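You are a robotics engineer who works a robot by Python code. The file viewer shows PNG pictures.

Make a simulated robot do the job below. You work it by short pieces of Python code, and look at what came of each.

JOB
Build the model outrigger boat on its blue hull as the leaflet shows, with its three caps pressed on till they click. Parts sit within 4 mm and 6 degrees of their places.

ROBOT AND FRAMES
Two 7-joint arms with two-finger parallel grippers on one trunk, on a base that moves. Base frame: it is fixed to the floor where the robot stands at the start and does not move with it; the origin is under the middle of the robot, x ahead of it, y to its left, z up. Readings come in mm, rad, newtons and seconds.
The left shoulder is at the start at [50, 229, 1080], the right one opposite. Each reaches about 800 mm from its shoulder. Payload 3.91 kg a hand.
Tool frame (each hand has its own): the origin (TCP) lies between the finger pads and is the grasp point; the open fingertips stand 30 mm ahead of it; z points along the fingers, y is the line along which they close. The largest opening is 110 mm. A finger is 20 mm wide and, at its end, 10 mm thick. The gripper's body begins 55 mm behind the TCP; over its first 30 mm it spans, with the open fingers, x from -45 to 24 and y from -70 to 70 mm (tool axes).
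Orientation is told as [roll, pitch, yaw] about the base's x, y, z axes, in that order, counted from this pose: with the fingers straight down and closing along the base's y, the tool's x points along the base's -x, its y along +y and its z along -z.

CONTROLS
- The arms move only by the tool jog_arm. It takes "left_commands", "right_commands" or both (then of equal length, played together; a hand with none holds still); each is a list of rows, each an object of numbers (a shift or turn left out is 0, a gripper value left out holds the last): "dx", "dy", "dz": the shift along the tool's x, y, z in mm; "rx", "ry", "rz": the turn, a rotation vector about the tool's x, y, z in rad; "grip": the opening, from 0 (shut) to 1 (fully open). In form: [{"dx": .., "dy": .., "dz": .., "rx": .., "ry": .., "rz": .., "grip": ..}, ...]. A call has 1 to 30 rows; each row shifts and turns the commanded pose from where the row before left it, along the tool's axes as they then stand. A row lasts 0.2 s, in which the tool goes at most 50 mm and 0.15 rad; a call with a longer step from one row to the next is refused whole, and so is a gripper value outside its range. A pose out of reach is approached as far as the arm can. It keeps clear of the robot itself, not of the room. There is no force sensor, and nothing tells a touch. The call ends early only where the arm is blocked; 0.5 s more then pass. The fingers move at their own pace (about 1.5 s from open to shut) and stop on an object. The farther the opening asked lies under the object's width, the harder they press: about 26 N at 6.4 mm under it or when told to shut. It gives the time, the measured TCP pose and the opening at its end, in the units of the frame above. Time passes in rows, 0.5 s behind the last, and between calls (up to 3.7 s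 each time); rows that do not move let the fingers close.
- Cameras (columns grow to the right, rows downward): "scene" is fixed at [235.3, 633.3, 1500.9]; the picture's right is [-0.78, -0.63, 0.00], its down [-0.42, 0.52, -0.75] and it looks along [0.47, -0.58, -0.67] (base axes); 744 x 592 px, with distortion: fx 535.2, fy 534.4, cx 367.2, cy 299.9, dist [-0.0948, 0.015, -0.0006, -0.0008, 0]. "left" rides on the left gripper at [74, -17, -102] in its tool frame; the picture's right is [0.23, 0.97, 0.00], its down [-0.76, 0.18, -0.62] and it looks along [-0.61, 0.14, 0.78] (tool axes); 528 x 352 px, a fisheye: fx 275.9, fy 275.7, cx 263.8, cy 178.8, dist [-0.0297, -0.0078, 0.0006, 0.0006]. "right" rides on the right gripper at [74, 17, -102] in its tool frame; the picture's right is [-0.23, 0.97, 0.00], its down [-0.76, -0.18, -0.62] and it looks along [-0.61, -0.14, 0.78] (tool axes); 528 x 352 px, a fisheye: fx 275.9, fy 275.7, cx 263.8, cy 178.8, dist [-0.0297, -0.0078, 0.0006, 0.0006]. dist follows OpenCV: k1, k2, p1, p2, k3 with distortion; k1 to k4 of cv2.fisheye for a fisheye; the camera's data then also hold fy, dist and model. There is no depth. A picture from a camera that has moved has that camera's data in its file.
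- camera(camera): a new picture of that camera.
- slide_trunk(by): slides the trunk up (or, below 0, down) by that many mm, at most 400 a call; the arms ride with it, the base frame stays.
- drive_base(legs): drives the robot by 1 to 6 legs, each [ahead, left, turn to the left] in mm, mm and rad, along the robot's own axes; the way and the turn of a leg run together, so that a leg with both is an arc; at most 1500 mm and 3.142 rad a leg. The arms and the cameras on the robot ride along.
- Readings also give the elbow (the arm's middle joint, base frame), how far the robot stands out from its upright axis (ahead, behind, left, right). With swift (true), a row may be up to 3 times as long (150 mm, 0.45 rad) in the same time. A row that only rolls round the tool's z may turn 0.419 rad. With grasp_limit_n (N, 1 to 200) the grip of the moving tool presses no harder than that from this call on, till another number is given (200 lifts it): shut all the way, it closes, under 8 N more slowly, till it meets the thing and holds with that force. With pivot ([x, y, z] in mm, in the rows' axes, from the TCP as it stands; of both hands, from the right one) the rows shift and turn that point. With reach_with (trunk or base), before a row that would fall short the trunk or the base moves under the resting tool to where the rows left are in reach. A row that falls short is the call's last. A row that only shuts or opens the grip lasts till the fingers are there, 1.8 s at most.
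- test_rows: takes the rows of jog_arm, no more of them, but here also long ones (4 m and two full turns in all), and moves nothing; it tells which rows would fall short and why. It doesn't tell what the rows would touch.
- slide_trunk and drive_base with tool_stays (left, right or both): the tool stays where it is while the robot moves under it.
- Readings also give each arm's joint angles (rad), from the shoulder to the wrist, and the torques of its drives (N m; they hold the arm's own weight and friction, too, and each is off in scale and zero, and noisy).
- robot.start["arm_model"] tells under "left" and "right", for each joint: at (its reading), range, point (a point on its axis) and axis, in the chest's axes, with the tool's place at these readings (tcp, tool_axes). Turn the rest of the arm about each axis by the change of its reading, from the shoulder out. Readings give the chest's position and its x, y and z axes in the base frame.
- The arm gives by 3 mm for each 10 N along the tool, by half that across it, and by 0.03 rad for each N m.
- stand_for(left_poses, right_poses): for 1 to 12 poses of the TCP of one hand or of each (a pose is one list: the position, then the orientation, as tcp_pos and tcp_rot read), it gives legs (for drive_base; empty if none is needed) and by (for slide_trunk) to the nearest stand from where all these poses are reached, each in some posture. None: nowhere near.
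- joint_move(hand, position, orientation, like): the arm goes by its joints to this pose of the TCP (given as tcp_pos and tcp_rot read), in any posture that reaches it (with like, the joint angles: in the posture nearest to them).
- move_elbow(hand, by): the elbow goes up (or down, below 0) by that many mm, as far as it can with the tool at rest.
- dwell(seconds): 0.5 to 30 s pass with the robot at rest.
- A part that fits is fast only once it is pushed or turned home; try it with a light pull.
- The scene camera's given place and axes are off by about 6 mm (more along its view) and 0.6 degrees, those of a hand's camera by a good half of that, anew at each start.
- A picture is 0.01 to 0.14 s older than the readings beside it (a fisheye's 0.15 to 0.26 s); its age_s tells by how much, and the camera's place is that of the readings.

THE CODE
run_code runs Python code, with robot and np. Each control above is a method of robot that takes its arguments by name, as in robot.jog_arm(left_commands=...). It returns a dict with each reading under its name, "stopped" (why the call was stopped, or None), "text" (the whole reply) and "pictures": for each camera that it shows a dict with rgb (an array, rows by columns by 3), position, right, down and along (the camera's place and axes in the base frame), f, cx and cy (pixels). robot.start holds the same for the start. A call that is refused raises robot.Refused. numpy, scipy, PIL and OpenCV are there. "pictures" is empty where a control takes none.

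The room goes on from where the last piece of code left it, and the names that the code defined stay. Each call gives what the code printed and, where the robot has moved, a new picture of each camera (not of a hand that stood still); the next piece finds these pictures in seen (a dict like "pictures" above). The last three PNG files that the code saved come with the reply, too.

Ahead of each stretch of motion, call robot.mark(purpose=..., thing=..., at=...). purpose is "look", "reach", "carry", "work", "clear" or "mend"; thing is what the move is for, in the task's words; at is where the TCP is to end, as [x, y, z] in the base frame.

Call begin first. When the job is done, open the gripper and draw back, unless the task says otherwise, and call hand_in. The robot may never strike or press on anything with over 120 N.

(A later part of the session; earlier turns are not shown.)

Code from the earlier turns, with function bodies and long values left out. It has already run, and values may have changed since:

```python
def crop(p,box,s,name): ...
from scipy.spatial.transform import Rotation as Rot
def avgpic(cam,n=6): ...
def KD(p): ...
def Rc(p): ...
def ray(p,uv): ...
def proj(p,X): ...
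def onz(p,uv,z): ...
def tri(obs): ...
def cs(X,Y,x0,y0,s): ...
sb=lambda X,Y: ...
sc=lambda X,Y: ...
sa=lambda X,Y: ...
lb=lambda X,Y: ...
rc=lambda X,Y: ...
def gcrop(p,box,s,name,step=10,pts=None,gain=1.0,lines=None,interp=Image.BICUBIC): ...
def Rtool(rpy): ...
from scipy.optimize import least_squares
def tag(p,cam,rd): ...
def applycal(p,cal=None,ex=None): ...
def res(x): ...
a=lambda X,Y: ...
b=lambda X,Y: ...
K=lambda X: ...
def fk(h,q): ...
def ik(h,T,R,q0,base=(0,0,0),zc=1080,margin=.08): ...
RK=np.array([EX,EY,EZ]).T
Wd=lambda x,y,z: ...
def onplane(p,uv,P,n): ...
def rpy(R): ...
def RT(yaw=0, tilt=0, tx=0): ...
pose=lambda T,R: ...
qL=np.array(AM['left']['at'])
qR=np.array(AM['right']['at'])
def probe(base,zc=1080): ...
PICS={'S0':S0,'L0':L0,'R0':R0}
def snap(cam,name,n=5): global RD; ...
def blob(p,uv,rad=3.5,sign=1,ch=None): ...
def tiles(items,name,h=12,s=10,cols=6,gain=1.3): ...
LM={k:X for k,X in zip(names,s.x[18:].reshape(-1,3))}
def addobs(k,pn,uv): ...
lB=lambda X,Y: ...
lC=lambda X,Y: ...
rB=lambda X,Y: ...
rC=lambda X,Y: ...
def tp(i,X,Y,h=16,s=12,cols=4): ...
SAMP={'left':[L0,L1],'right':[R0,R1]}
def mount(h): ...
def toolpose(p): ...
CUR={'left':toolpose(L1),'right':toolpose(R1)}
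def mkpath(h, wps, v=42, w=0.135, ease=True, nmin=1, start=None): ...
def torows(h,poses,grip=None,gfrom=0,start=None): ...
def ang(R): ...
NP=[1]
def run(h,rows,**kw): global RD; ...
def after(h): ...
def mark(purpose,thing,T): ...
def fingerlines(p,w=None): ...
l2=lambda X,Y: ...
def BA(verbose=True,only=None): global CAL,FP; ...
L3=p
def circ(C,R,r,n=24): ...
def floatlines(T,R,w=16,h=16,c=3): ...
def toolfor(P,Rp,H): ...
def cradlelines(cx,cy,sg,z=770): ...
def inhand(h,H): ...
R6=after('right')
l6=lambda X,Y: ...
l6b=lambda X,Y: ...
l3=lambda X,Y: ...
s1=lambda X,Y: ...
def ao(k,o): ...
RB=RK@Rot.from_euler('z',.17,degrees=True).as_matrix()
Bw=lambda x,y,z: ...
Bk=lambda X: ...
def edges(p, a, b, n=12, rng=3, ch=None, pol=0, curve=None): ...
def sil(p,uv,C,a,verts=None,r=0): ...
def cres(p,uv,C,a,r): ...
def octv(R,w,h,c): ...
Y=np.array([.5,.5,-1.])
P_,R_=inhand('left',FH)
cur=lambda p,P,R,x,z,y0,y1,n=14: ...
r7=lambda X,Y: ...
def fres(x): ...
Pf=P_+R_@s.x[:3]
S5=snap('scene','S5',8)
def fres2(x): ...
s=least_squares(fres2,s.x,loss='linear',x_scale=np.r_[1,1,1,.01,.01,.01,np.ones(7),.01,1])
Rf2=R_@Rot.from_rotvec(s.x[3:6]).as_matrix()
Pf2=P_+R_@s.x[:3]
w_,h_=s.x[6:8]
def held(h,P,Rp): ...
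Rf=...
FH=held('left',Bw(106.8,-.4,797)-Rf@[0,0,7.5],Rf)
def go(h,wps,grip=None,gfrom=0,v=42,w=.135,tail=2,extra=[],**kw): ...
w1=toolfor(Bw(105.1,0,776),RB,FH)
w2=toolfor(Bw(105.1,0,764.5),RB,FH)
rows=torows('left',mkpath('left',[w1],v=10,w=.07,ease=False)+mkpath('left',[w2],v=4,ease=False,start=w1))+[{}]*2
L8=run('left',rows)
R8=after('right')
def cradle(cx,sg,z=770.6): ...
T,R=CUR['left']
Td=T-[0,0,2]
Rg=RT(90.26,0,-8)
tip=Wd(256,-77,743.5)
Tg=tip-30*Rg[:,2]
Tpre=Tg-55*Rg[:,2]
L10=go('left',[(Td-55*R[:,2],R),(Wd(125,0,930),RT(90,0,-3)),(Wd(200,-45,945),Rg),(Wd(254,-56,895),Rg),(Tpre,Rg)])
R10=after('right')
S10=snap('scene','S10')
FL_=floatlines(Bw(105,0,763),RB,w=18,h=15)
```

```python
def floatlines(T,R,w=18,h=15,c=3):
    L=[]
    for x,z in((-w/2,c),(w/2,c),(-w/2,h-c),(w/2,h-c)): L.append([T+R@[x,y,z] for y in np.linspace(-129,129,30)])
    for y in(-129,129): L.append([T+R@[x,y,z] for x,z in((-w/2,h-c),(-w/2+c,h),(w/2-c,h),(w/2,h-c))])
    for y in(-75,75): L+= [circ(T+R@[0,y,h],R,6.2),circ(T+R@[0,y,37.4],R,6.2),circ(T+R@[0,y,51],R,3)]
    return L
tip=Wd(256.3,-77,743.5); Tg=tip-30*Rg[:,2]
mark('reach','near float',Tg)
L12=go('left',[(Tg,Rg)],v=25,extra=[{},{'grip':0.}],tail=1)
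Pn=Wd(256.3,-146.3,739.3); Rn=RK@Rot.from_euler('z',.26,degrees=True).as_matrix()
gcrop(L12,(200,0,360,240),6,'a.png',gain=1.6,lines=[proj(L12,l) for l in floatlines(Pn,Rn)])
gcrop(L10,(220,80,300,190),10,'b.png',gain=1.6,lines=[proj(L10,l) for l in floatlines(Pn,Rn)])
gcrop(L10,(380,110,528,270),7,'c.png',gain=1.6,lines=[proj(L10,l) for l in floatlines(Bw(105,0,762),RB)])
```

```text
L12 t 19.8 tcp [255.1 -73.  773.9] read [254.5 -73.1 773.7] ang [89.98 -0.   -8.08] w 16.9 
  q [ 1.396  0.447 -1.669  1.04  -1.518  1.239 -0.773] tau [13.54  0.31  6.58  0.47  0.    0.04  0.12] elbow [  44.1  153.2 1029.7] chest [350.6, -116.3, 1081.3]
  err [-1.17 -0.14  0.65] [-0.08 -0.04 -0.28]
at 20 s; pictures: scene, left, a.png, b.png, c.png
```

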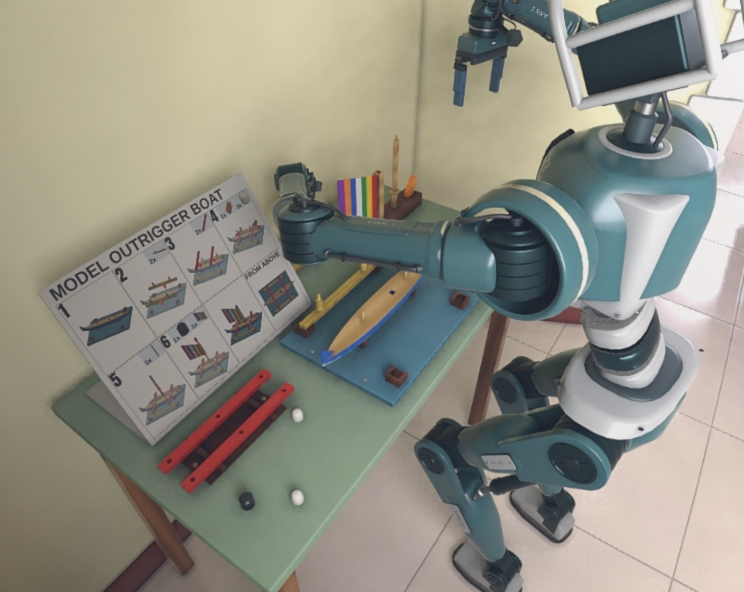

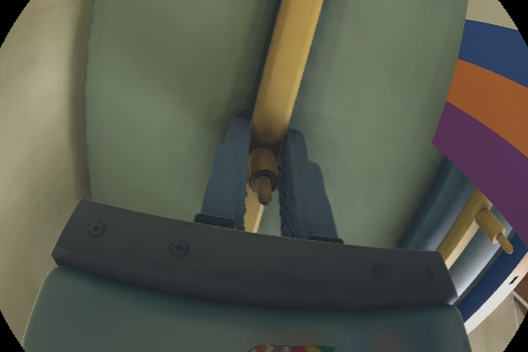

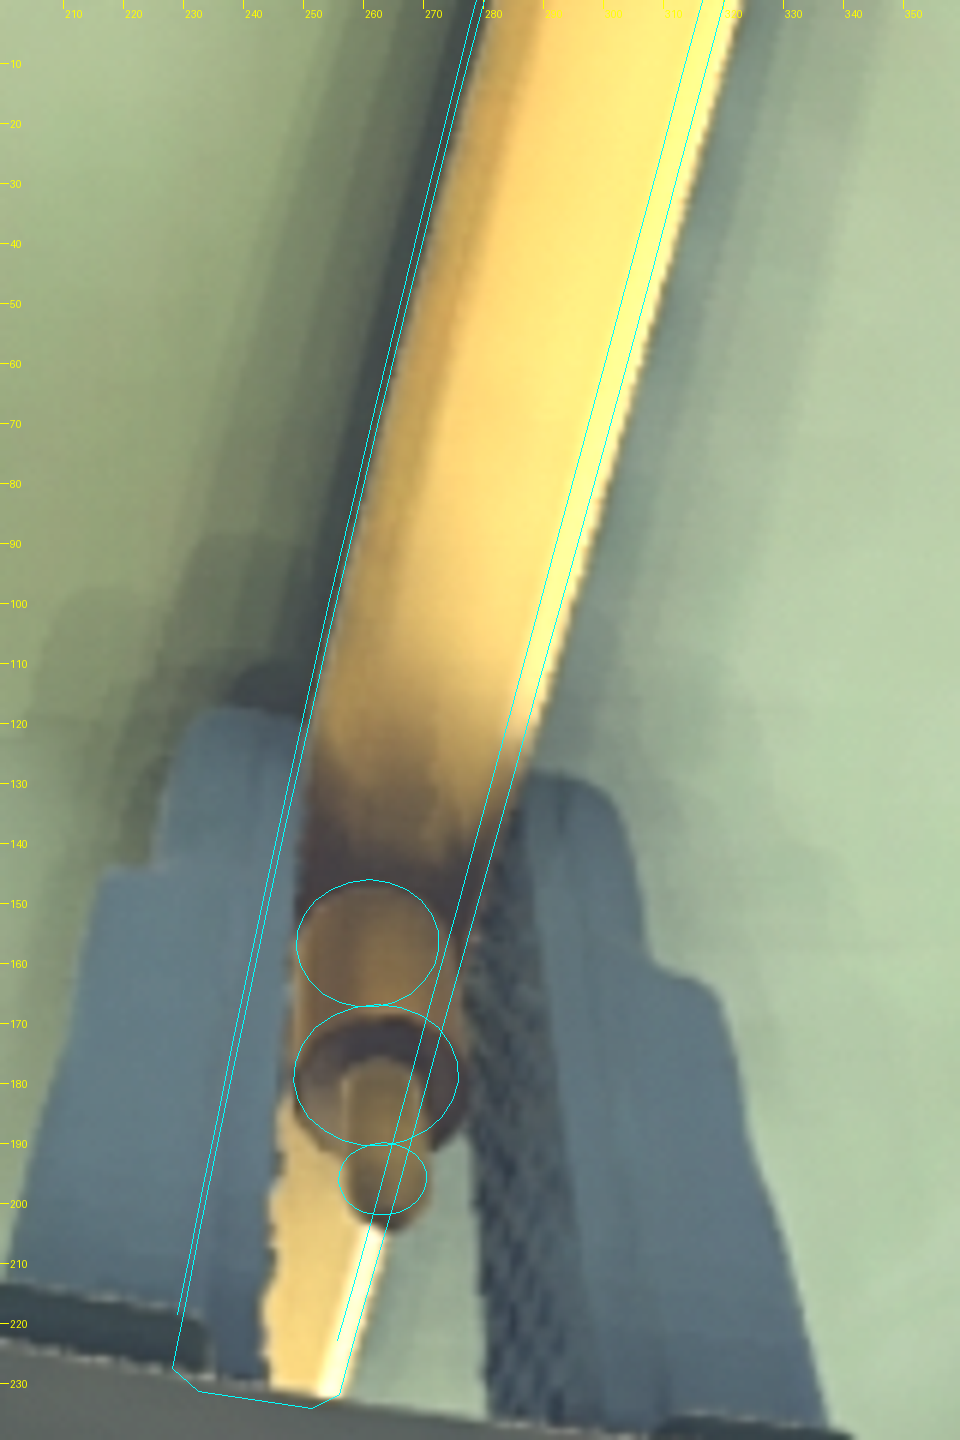

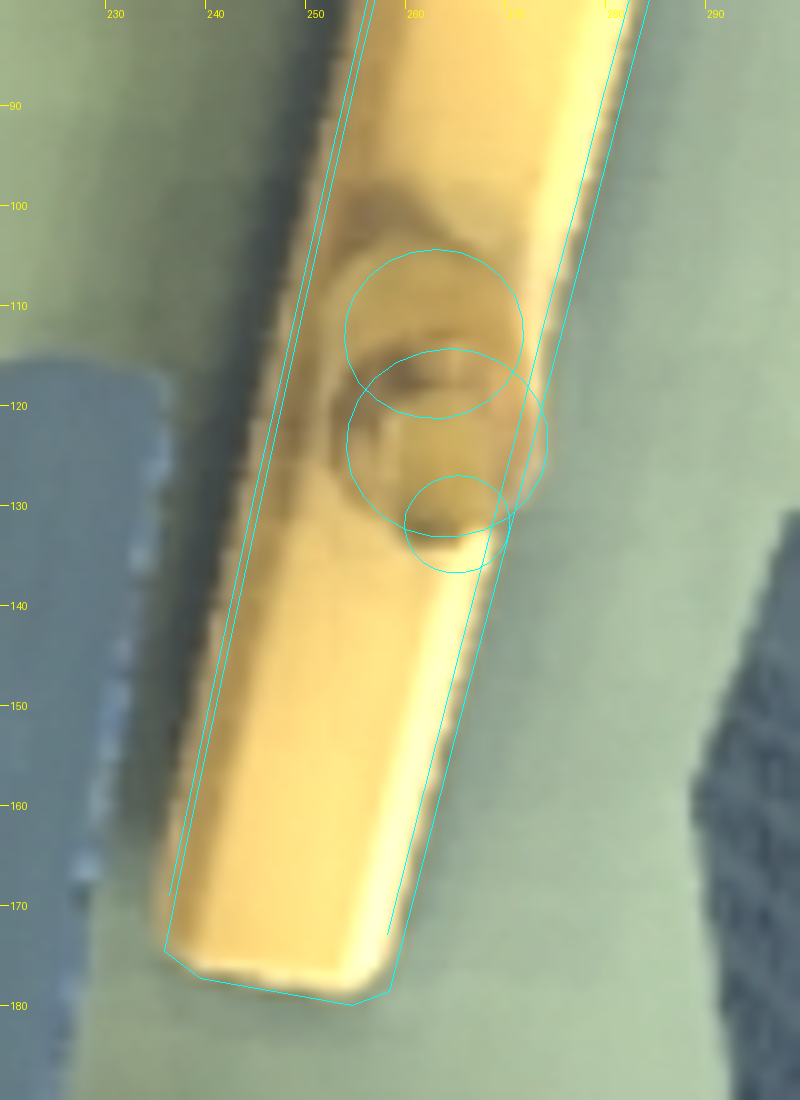

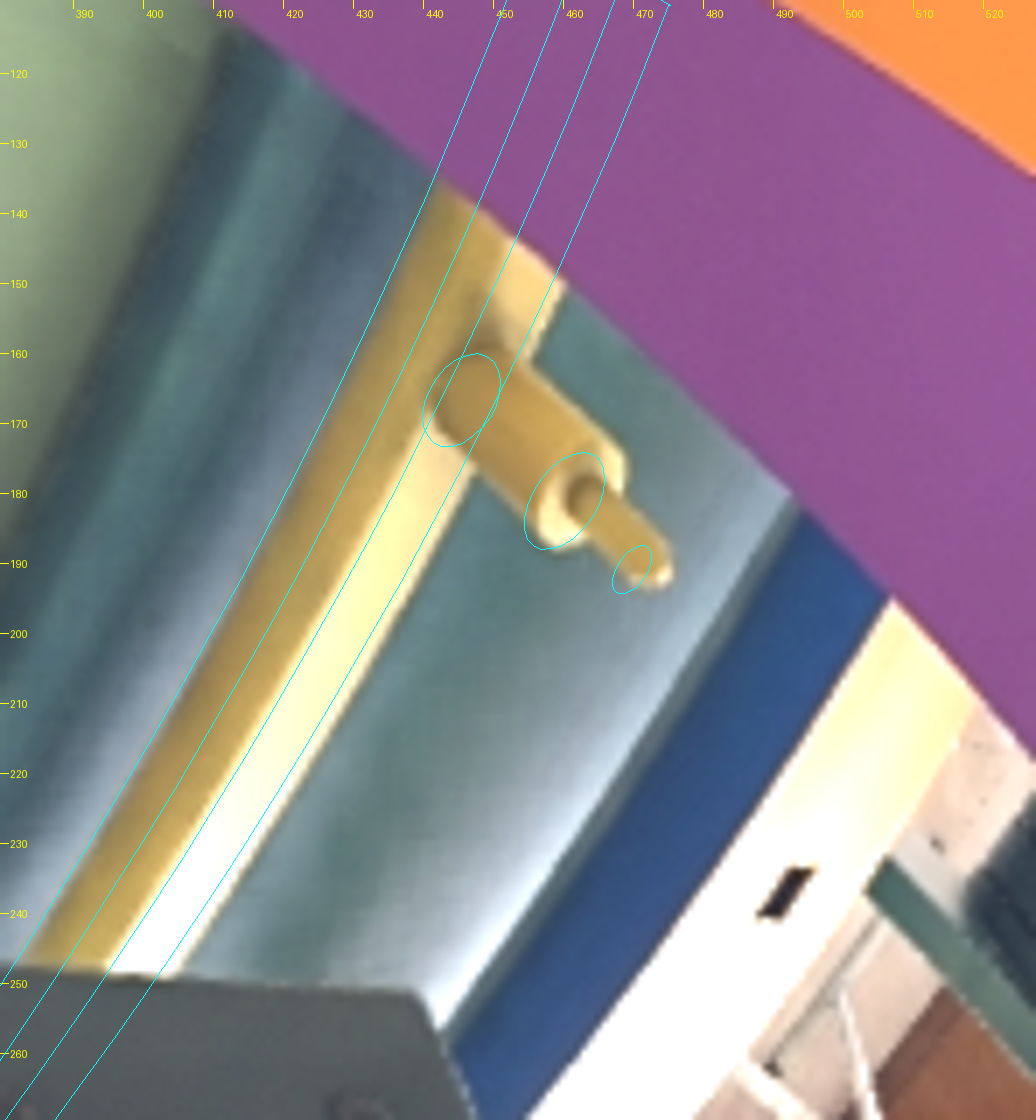

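```python
l12=lambda X,Y:cs(X,Y,200,0,6)
def fitfloat(p,P0,R0_,ybounds,pts,zsig=.2,psig=.002):
    E=np.r_[edges(p,0,0,curve=cur(p,P0,R0_,9,10,*ybounds),ch=Y,rng=4),edges(p,0,0,curve=cur(p,P0,R0_,-9,10,*ybounds),ch=Y,rng=4)]
    def f(x):
        R=R0_@Rot.from_rotvec(x[3:6]).as_matrix(); P=P0+R0_@x[:3]; C=P+R@[0,75,0]; ax=R[:,2]
        return np.r_[sil(p,E,P+R@[0,0,7.3],R[:,1],octv(R,x[6],14.6,2.9))/.15,cres(p,pts['sh'],C+37.4*ax,ax,x[7])/.15,cres(p,pts['base'],C+14.6*ax,ax,x[7])/.3,x[2]/zsig,x[3]/psig,(x[6]-18.2)/.5]
    s=least_squares(f,np.r_[np.zeros(6),18.2,6.3],loss='soft_l1',x_scale=[1,1,1,.01,.01,.01,1,1]); print(s.x[:3].round(2),np.degrees(s.x[3:6]).round(2),s.x[6:].round(2),np.abs(s.fun).mean())
    return P0+R0_@s.x[:3],R0_@Rot.from_rotvec(s.x[3:6]).as_matrix()
PTS12={'sh':[l12(385,1014),l12(330,1033),l12(440,1033),l12(470,1095),l12(442,1148),l12(330,1150),l12(295,1110)],'base':[l12(375,880),l12(325,897),l12(425,897)]}
Pn2,Rn2=fitfloat(L12,Pn,Rn,(-12,25),PTS12)
FH=held('left',Pn2,Rn2); print(FH[0],ang(RT(90)@FH[1]@np.linalg.inv(RT(90).T@RK)))
Tp,Rp=toolfor(Bw(-105,0,763),RB,FH); print(K(Tp),ang(Rp))
for bk in[(-400,-60,0),(-410,-70,0),(-420,-80,0),(-410,-40,-3)]:
    Wb=Wd(bk[0],bk[1],0); base=(Wb[0],Wb[1],np.radians(4.5+bk[2])); print(bk,np.round(base,2))
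    for h,nm,T,R,zc in[('left','cradle',Tp,Rp,1080),('left','beam',Wd(90,365,785),RT(90),1080),('left','beamS',Bw(0,75,830),RT(0),1080),('left','beamB',Bw(0,-75,830),RT(0),1080),('left','w2',Wd(-106,395,775),RT(0),1080),('left','w2',Wd(-106,395,775),RT(45),1080),('left','blk',Wd(-49,444,775),RT(30),1080),('left','top',Bw(0,-25,1030),RT(0),1080),('left','top',Bw(0,-25,1030),RT(0),1180),
       ('right','prow',Wd(190,-410,810),RT(90),1080),('right','prow',Wd(190,-410,810),RT(-90),1080),('right','mast',Wd(190,-331,1000),RT(0),1080),('right','sail',Wd(190,-260,900),RT(-90),1080),('right','sail',Wd(190,-260,900),RT(90),1080),('right','sailtop',Bw(0,-25,1150),RT(90),1080),('right','sailtop',Bw(0,-25,1150),RT(90),1180)]:
        q,e,J=ik(h,T,R,qL if h=='left' else qR,base,zc); print('  ',nm,zc,round(e,1),q.round(2),'elb',K(J[3]))
```

```text
[-1.26  1.19  0.03] [-0.03  0.62 -0.06] [17.95  6.73] 1.0373506814492968
[66.5794  0.075  44.3162] [90.2233 -0.6244  8.0441]
[-105.9   71.4  797.6] [89.8599  0.6108 -8.0451]
(-400, -60, 0) [303.24 -69.1    0.08]
   cradle 1080 0.0 [ 1.06  0.87 -1.42  2.36 -1.97  1.48 -0.12] elb [-161.4  393.7  977.9]
   beam 1080 0.0 [ 1.35  1.09 -1.58  1.4  -1.64  1.34 -1.26] elb [-194.   435.2 1043.9]
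   beamS 1080 0.0 [ 1.4   0.71 -1.57  1.99 -1.73  1.52 -1.86] elb [-105.4  355.9 1038.1]
   beamB 1080 0.0 [ 1.41  0.23 -1.59  1.71 -1.73  1.54 -1.66] elb [ -47.6  221.2 1031.8]
   w2 1080 0.0 [ 1.42  1.7  -1.83  2.05 -1.75  1.2  -2.76] elb [-371.6  478.9 1078.2]
   w2 1080 0.0 [ 1.43  1.7  -1.84  2.05 -1.75  1.2  -1.98] elb [-371.7  478.9 1077.8]
   blk 1080 0.0 [ 1.4   1.56 -1.77  1.74 -1.64  1.21 -2.42] elb [-327.7  478.7 1072.2]
   top 1080 0.0 [ 1.79  0.36 -1.38  1.74 -1.32  1.79 -1.71] elb [ -61.2  260.3 1148.8]
   top 1180 0.0 [ 1.6   0.39 -1.47  1.84 -1.52  1.67 -1.69] elb [ -55.9  268.5 1190. ]
   prow 1080 152.7 [ 1.85  0.76 -2.49  1.69 -2.32  0.67 -2.92] elb [-121.9 -494.4 1128.3]
   prow 1080 0.0 [ 1.41  0.69 -1.54  0.96 -1.63  1.44 -1.3 ] elb [-101.6 -471.2 1040.2]
   mast 1080 0.0 [ 1.73  0.57 -1.48  1.01 -1.55  1.79 -2.69] elb [ -82.4 -440.3 1124.7]
   sail 1080 0.0 [ 1.56  0.49 -1.52  1.1  -1.6   1.61 -0.96] elb [ -66.6 -416.2 1078.6]
   sail 1080 136.7 [ 2.13  0.44 -2.49  1.81 -1.87  0.75 -2.92] elb [ -99.3 -410.5 1217.4]
   sailtop 1080 62.2 [ 1.92  0.12 -1.16  1.55 -1.27  1.93 -2.92] elb [ -61.1 -307.6 1192.7]
   sailtop 1180 47.8 [ 1.69  0.12 -1.19  1.68 -1.46  1.93 -2.92] elb [ -42.9 -306.3 1223.6]
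(-410, -70, 0) [294.06 -79.85   0.08]
   cradle 1080 0.0 [ 1.09  0.91 -1.44  2.34 -1.94  1.45 -0.17] elb [-175.5  390.9  986.9]
   beam 1080 0.0 [ 1.35  1.07 -1.58  1.32 -1.63  1.35 -1.31] elb [-197.5  421.1 1042.7]
   beamS 1080 0.0 [ 1.41  0.73 -1.57  1.96 -1.73  1.52 -1.91] elb [-118.7  350.5 1039.7]
   beamB 1080 0.0 [ 1.42  0.26 -1.58  1.7  -1.73  1.54 -1.7 ] elb [ -58.9  219.2 1032.8]
   w2 1080 0.0 [ 1.42  1.68 -1.82  1.99 -1.73  1.2  -2.8 ] elb [-374.8  469.3 1077.3]
   w2 1080 0.0 [ 1.42  1.68 -1.83  1.99 -1.73  1.2  -2.02] elb [-374.9  469.3 1077. ]
   blk 1080 0.0 [ 1.4   1.53 -1.76  1.68 -1.62  1.21 -2.46] elb [-329.3  468.  1070.8]
   top 1080 0.0 [ 1.79  0.38 -1.38  1.72 -1.33  1.8  -1.75] elb [ -72.9  257.  1146.7]
   top 1180 0.0 [ 1.6   0.42 -1.47  1.82 -1.52  1.67 -1.73] elb [ -68.5  265.8 1189.5]
   prow 1080 152.3 [ 1.85  0.73 -2.49  1.67 -2.3   0.66 -2.92] elb [-125.7 -496.9 1129.5]
   prow 1080 0.0 [ 1.41  0.64 -1.54  0.9  -1.63  1.44 -1.31] elb [-102.3 -467.8 1039.9]
   mast 1080 0.0 [ 1.73  0.52 -1.49  0.94 -1.55  1.78 -2.71] elb [ -84.8 -435.4 1126.6]
   sail 1080 0.0 [ 1.57  0.43 -1.52  1.02 -1.6   1.61 -0.98] elb [ -70.  -410.5 1079.6]
   sail 1080 138.0 [ 2.12  0.41 -2.49  1.78 -1.86  0.73 -2.92] elb [-105.  -412.  1216.8]
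   sailtop 1080 67.2 [ 1.91  0.09 -1.15  1.51 -1.3   1.93 -2.92] elb [ -69.8 -308.6 1190.5]
   sailtop 1180 53.2 [ 1.68  0.09 -1.19  1.64 -1.49  1.93 -2.92] elb [ -52.4 -307.1 1222.6]
(-420, -80, 0) [284.87 -90.61   0.08]
   cradle 1080 0.0 [ 1.12  0.94 -1.46  2.31 -1.92  1.42 -0.22] elb [-189.6  387.2  995. ]
   beam 1080 0.0 [ 1.35  1.04 -1.57  1.24 -1.62  1.35 -1.36] elb [-200.3  406.3 1041.3]
   beamS 1080 0.0 [ 1.41  0.74 -1.57  1.93 -1.72  1.51 -1.96] elb [-131.7  344.4 1041.1]
   beamB 1080 0.0 [ 1.42  0.28 -1.58  1.68 -1.72  1.53 -1.74] elb [ -70.3  216.6 1033.8]
   w2 1080 0.0 [ 1.42  1.66 -1.81  1.94 -1.71  1.2  -2.84] elb [-377.7  459.5 1076.3]
   w2 1080 0.0 [ 1.42  1.66 -1.82  1.94 -1.71  1.2  -2.05] elb [-377.7  459.5 1076.2]
   blk 1080 0.0 [ 1.39  1.5  -1.74  1.61 -1.6   1.22 -2.5 ] elb [-330.6  457.  1069.3]
   top 1080 0.0 [ 1.78  0.41 -1.38  1.7  -1.34  1.81 -1.8 ] elb [ -84.6  253.3 1144.8]
   top 1180 0.0 [ 1.6   0.44 -1.47  1.8  -1.52  1.67 -1.78] elb [ -81.   262.6 1189.1]
   prow 1080 152.1 [ 1.84  0.7  -2.49  1.64 -2.29  0.64 -2.92] elb [-129.7 -499.3 1130.4]
   prow 1080 0.0 [ 1.42  0.58 -1.55  0.83 -1.63  1.44 -1.32] elb [-103.2 -463.  1039.7]
   mast 1080 0.0 [ 1.74  0.46 -1.5   0.86 -1.55  1.78 -2.73] elb [ -87.5 -428.9 1128.4]
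   sail 1080 0.0 [ 1.57  0.37 -1.53  0.94 -1.6   1.6  -1.01] elb [ -74.  -403.4 1080.7]
   sail 1080 139.6 [ 2.11  0.38 -2.49  1.74 -1.85  0.71 -2.92] elb [-110.9 -413.5 1215.9]
   sailtop 1080 72.4 [ 1.9   0.06 -1.15  1.47 -1.34  1.93 -2.92] elb [ -78.8 -309.6 1188.2]
   sailtop 1180 58.7 [ 1.68  0.06 -1.19  1.6  -1.52  1.93 -2.92] elb [ -62.1 -308.  1221.5]
(-410, -40, -3) [291.7  -49.94   0.03]
   cradle 1080 0.0 [ 1.05  0.85 -1.41  2.35 -1.98  1.5  -0.07] elb [-145.4  396.1  973.7]
   beam 1080 0.0 [ 1.35  1.14 -1.59  1.44 -1.64  1.33 -1.2 ] elb [-189.1  450.8 1046.4]
   beamS 1080 0.0 [ 1.4   0.71 -1.57  1.97 -1.73  1.52 -1.82] elb [ -94.1  359.8 1037.9]
   beamB 1080 0.0 [ 1.42  0.23 -1.58  1.67 -1.73  1.54 -1.65] elb [ -43.2  221.9 1032.6]
   w2 1080 0.0 [ 1.42  1.74 -1.84  2.09 -1.77  1.19 -2.7 ] elb [-364.8  496.3 1079.6]
   w2 1080 0.0 [ 1.43  1.74 -1.86  2.09 -1.77  1.19 -1.91] elb [-365.1  496.2 1078.9]
   blk 1080 0.0 [ 1.41  1.61 -1.79  1.8  -1.65  1.2  -2.36] elb [-324.2  495.7 1074.3]
   top 1080 0.0 [ 1.79  0.36 -1.39  1.71 -1.32  1.79 -1.69] elb [ -54.7  261.5 1148.6]
   top 1180 0.0 [ 1.6   0.39 -1.48  1.81 -1.52  1.67 -1.67] elb [ -49.1  269.7 1190.1]
   prow 1080 159.5 [ 1.81  0.72 -2.49  1.61 -2.39  0.57 -2.92] elb [-145.  -479.  1122.9]
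   prow 1080 0.0 [ 1.42  0.54 -1.55  0.73 -1.61  1.44 -1.44] elb [-107.4 -428.9 1039.9]
   mast 1080 0.0 [ 1.74  0.45 -1.5   0.82 -1.56  1.77 -2.82] elb [ -95.3 -403.7 1129. ]
   sail 1080 0.0 [ 1.57  0.39 -1.53  0.94 -1.6   1.6  -1.07] elb [ -83.1 -385.4 1080.7]
   sail 1080 145.2 [ 2.1   0.41 -2.49  1.76 -1.92  0.71 -2.92] elb [-120.7 -396.6 1212.8]
   sailtop 1080 74.7 [ 1.9   0.12 -1.14  1.55 -1.3   1.93 -2.92] elb [ -82.6 -304.2 1188. ]
   sailtop 1180 60.9 [ 1.68  0.11 -1.19  1.69 -1.48  1.93 -2.92] elb [ -65.9 -303.3 1222.1]
at 20 s; pictures: none, as the robot has not moved
```

```python
T,R=CUR['left']
mark('carry','near float',Tp)
path=mkpath('left',[(Wd(256,-66,830),R),(Wd(256,-56,960),R),(Wd(222,-50,1024),R),(Wd(150,-42,1025),R),(Wd(70,-40,985),R)])
for T_,R_ in path: print(K(T_+R_@FH[0]))
RD=robot.jog_arm(left_commands=torows('left',path)); print(RD['stopped'],K(np.array(RD['left_tcp_pos'])))
if not RD['stopped']:
    RD=robot.drive_base(legs=[[-57,35,0.2165]]); print(RD['text'])
    RD=robot.dwell(seconds=.5)
    L13=after('left');R13=after('right');S13=snap('scene','S13')
    gcrop(L13,(0,0,528,352),3,'a.png',step=20,lines=[proj(L13,l) for l in floatlines(*inhand('left',FH))+cradle(-105,1)+cradle(-105,-1)])
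    gcrop(R13,(0,0,528,352),3,'b.png',step=20)
```

```text
[ 255.5 -142.   762.4]
[ 255.9 -137.6  801. ]
[ 255.9 -134.4  839.7]
[ 255.9 -131.7  878.4]
[ 255.9 -128.8  917.2]
[ 249.4 -126.   955. ]
[ 228.4 -123.1  987. ]
[ 190.5 -117.9  990.2]
[ 151.8 -114.2  990.5]
[ 114.5 -112.9  981.3]
[  82.  -112.2  960.3]
[  69.9 -112.1  950.5]
None [ 69.5 -40.7 984.1]
t: 24.1
left_tcp_pos: [684.0, 110.7, 983.8]
left_tcp_rot: [0.002, 0.141, 1.866]
left_gripper_width: 16.9
left_joint angles: [1.82, 0.86, -1.553, 2.007, -1.307, 1.55, -0.19]
left_joint torques: [9.52, -1.29, 7.46, -1.61, -0.1, -0.18, 0.13]
left_elbow: [519.9, 389.1, 1133.2]
right_tcp_pos: [749.7, -235.7, 1099.7]
right_tcp_rot: [0.002, 0.001, 0.077]
right_gripper_width: 109.8
right_joint angles: [1.864, 0.695, -1.29, 1.639, -1.288, 2.012, -2.101]
right_joint torques: [8.58, -1.07, 7.22, -1.19, 0.1, 0.01, 0.1]
right_elbow: [614.2, -471.2, 1155.3]
trunk travel left (down, up): [-298.0, 205.0]
robot x, y, heading: [294.2, -77.6, 0.075]
stands out: [487.0, 295.0, 510.0, 482.0]
chest position: [294.8, -78.6, 1078.0]
chest axes: [[0.997, 0.0772, 0.0002], [-0.0772, 0.997, -0.0004], [-0.0002, 0.0003, 1.0]]
L13 t 24.6 tcp [ -6.3  89.4 984.7] read [ -6.5  89.4 983.9] ang [102.33   1.81  -7.98] w 16.9 
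  q [ 1.82   0.86  -1.553  2.007 -1.307  1.55  -0.19 ] tau [ 9.31 -1.75  7.09 -1.78 -0.05 -0.03  0.11] elbow [-147.5  380.7 1133.7] chest [294.7, -78.7, 1078.0]
R14 t 24.6 tcp [  31.4 -261.  1100.7] read [  32.  -261.1 1099.5] ang [-0.07 -0.15 -0.08] w 109.8 
  q [ 1.864  0.695 -1.29   1.639 -1.288  2.012 -2.101] tau [ 8.69 -0.94  7.3  -1.31  0.1   0.08  0.1 ] elbow [-119.1 -476.7 1156.4] chest [294.7, -78.7, 1078.0]
at 25 s; pictures: scene, right, left, a.png, b.png
```

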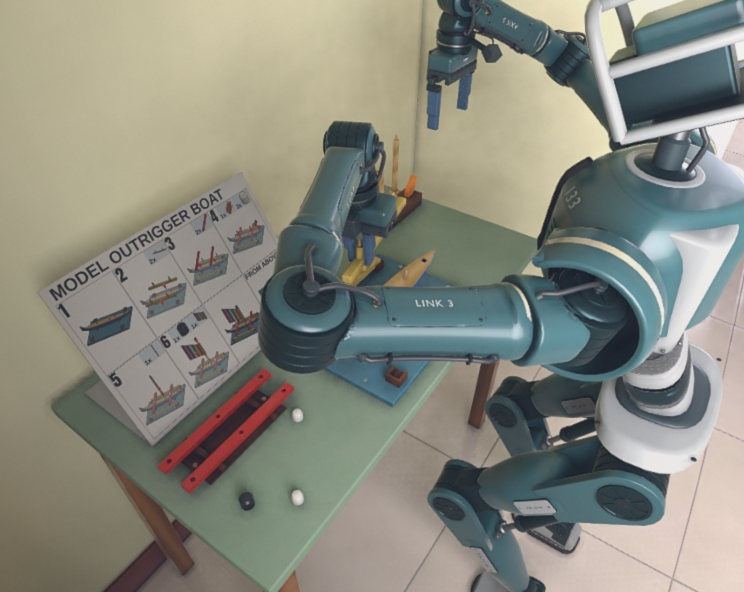

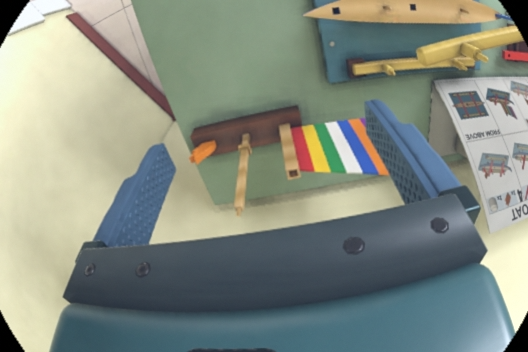

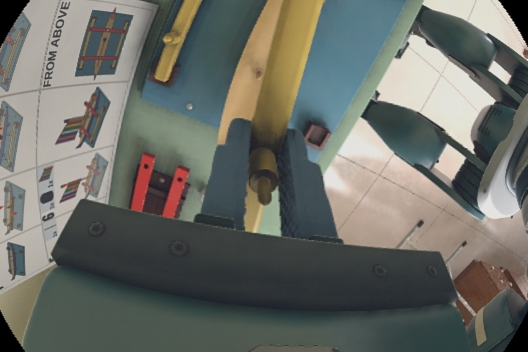

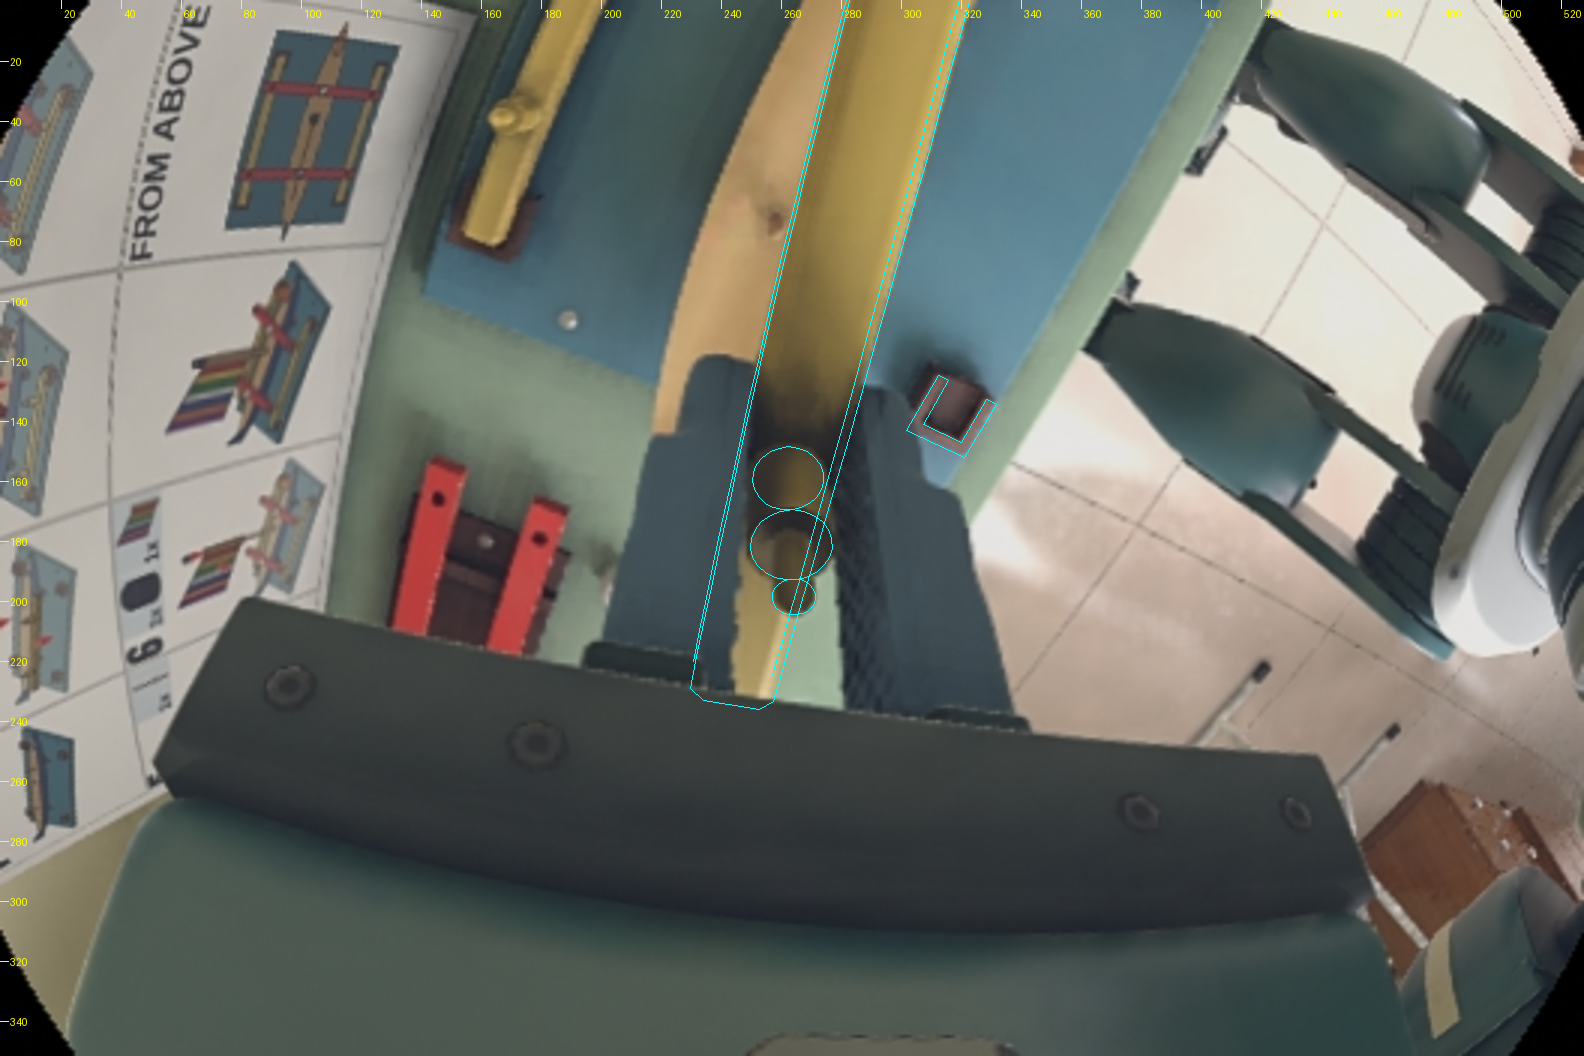

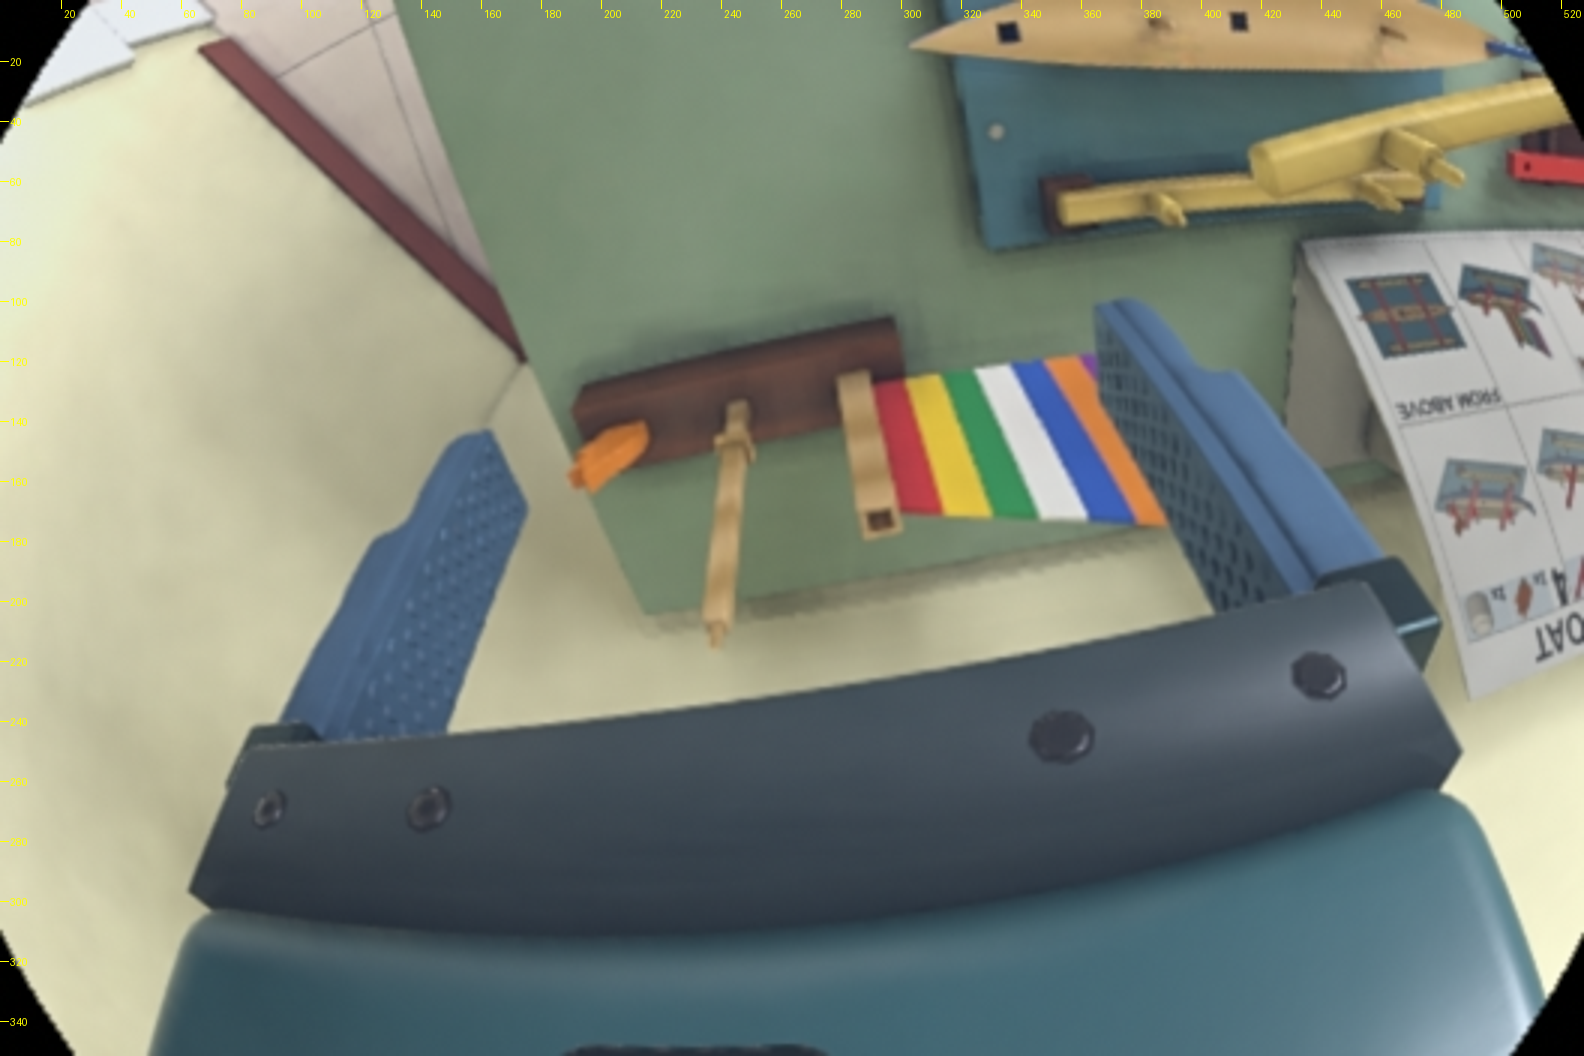

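```python
for p in PICS.values():
    if p['cam']!='scene' and 'posr' not in p: p['posr']=p['pos0'].copy(); p['Rr']=p['R0'].copy()
def mount(h):
    ps=SAMP[h]; M=Rot.from_matrix([p['R'].T@p['Rr'] for p in ps]).mean().as_matrix()
    c=np.mean([(p['Rr']@M.T).T@(p['posr']-p['T']) for p in ps],0); return c,M
for h in SAMP:
    keep=[]
    for p in SAMP[h]:
        if not any(np.linalg.norm(p['T']-q['T'])<2 for q in keep): keep.append(p)
    SAMP[h]=keep
MT={h:mount(h) for h in SAMP}
def fuse(p):
    c,M=MT[p['cam']]; R1=p['Rr']@M.T; T1=p['posr']-R1@c
    R=Rot.from_matrix([R1,p['R']]).mean().as_matrix(); T=(T1+p['T'])/2
    p['Tf'],p['Rf']=T,R; p['pos0']=T+R@c; p['R0']=R@M; return applycal(p)
def toolpose(p): return p['Tf'],p['Rf']
oldc={h:(lambda p:(p['Rr']@MT[h][1].T).T@(p['position']-(p['posr']-p['Rr']@MT[h][1].T@MT[h][0])))(SAMP[h][0]) for h in SAMP}
for p in PICS.values():
    if p['cam']!='scene': fuse(p)
def after(h):
    NP[0]+=1; nm=h[0].upper()+str(NP[0]); 
    rs=[robot.camera(camera=h) for i in range(5)]
    p=dict(rs[-1]['pictures'][h]); p['rgb']=np.clip(np.mean([q['pictures'][h]['rgb'].astype(float) for q in rs],0)+.5,0,255).astype(np.uint8)
    tag(p,h,RD); p['posr']=p['pos0'].copy(); p['Rr']=p['R0'].copy(); fuse(p); PICS[nm]=p; p['name']=nm; CUR[h]=toolpose(p); p['tau']=np.array(RD[h+'_joint torques']); p['q']=np.array(RD[h+'_joint angles'])
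    if not any(np.linalg.norm(p['T']-q['T'])<2 for q in SAMP[h]): SAMP[h].append(p)
    print(nm,'t',RD['t'],'tcp',K(CUR[h][0]),'read',K(p['T']),'ang',ang(CUR[h][1]).round(2),'w',p['w'],'\n  q',p['q'],'tau',p['tau'],'elbow',K(np.array(RD[h+'_elbow'])),'chest',RD['chest position'])
    return p
R14=R13
print(MT)
it=[]
for pn,ks in {'L13':'scrB b1h1 b2h1 cNLin_n cNLin_f cFLout_n pegS cornFL','R14':'scrC bowhole masthole b2h1 slvtop masttip standNL standNR cornFR pegS','L10':'masthole sailbot nfEnd nfL','L12':'masthole sailbot'}.items():
    for k in ks.split(): it.append((pn+' '+k,PICS[pn],proj(PICS[pn],LM[k])))
tiles(it,'a.png',h=10,s=12,cols=6)
gcrop(R14,(370,20,510,90),11,'b.png',gain=1.2,lines=[proj(R14,l) for l in floatlines(*inhand('left',FH))+floatlines(Bw(105,0,763),RB)])
```

```text
{'left': (array([  74.8526,  -17.5288, -102.1592]), array([[ 0.227 , -0.7617, -0.6069],
       [ 0.9739,  0.1769,  0.1423],
       [-0.0011, -0.6234,  0.7819]])), 'right': (array([  74.4422,   18.2445, -100.0873]), array([[-0.2283, -0.7601, -0.6084],
       [ 0.9736, -0.1781, -0.1428],
       [ 0.0002, -0.6249,  0.7807]]))}
at 25 s; pictures: a.png, b.png
```

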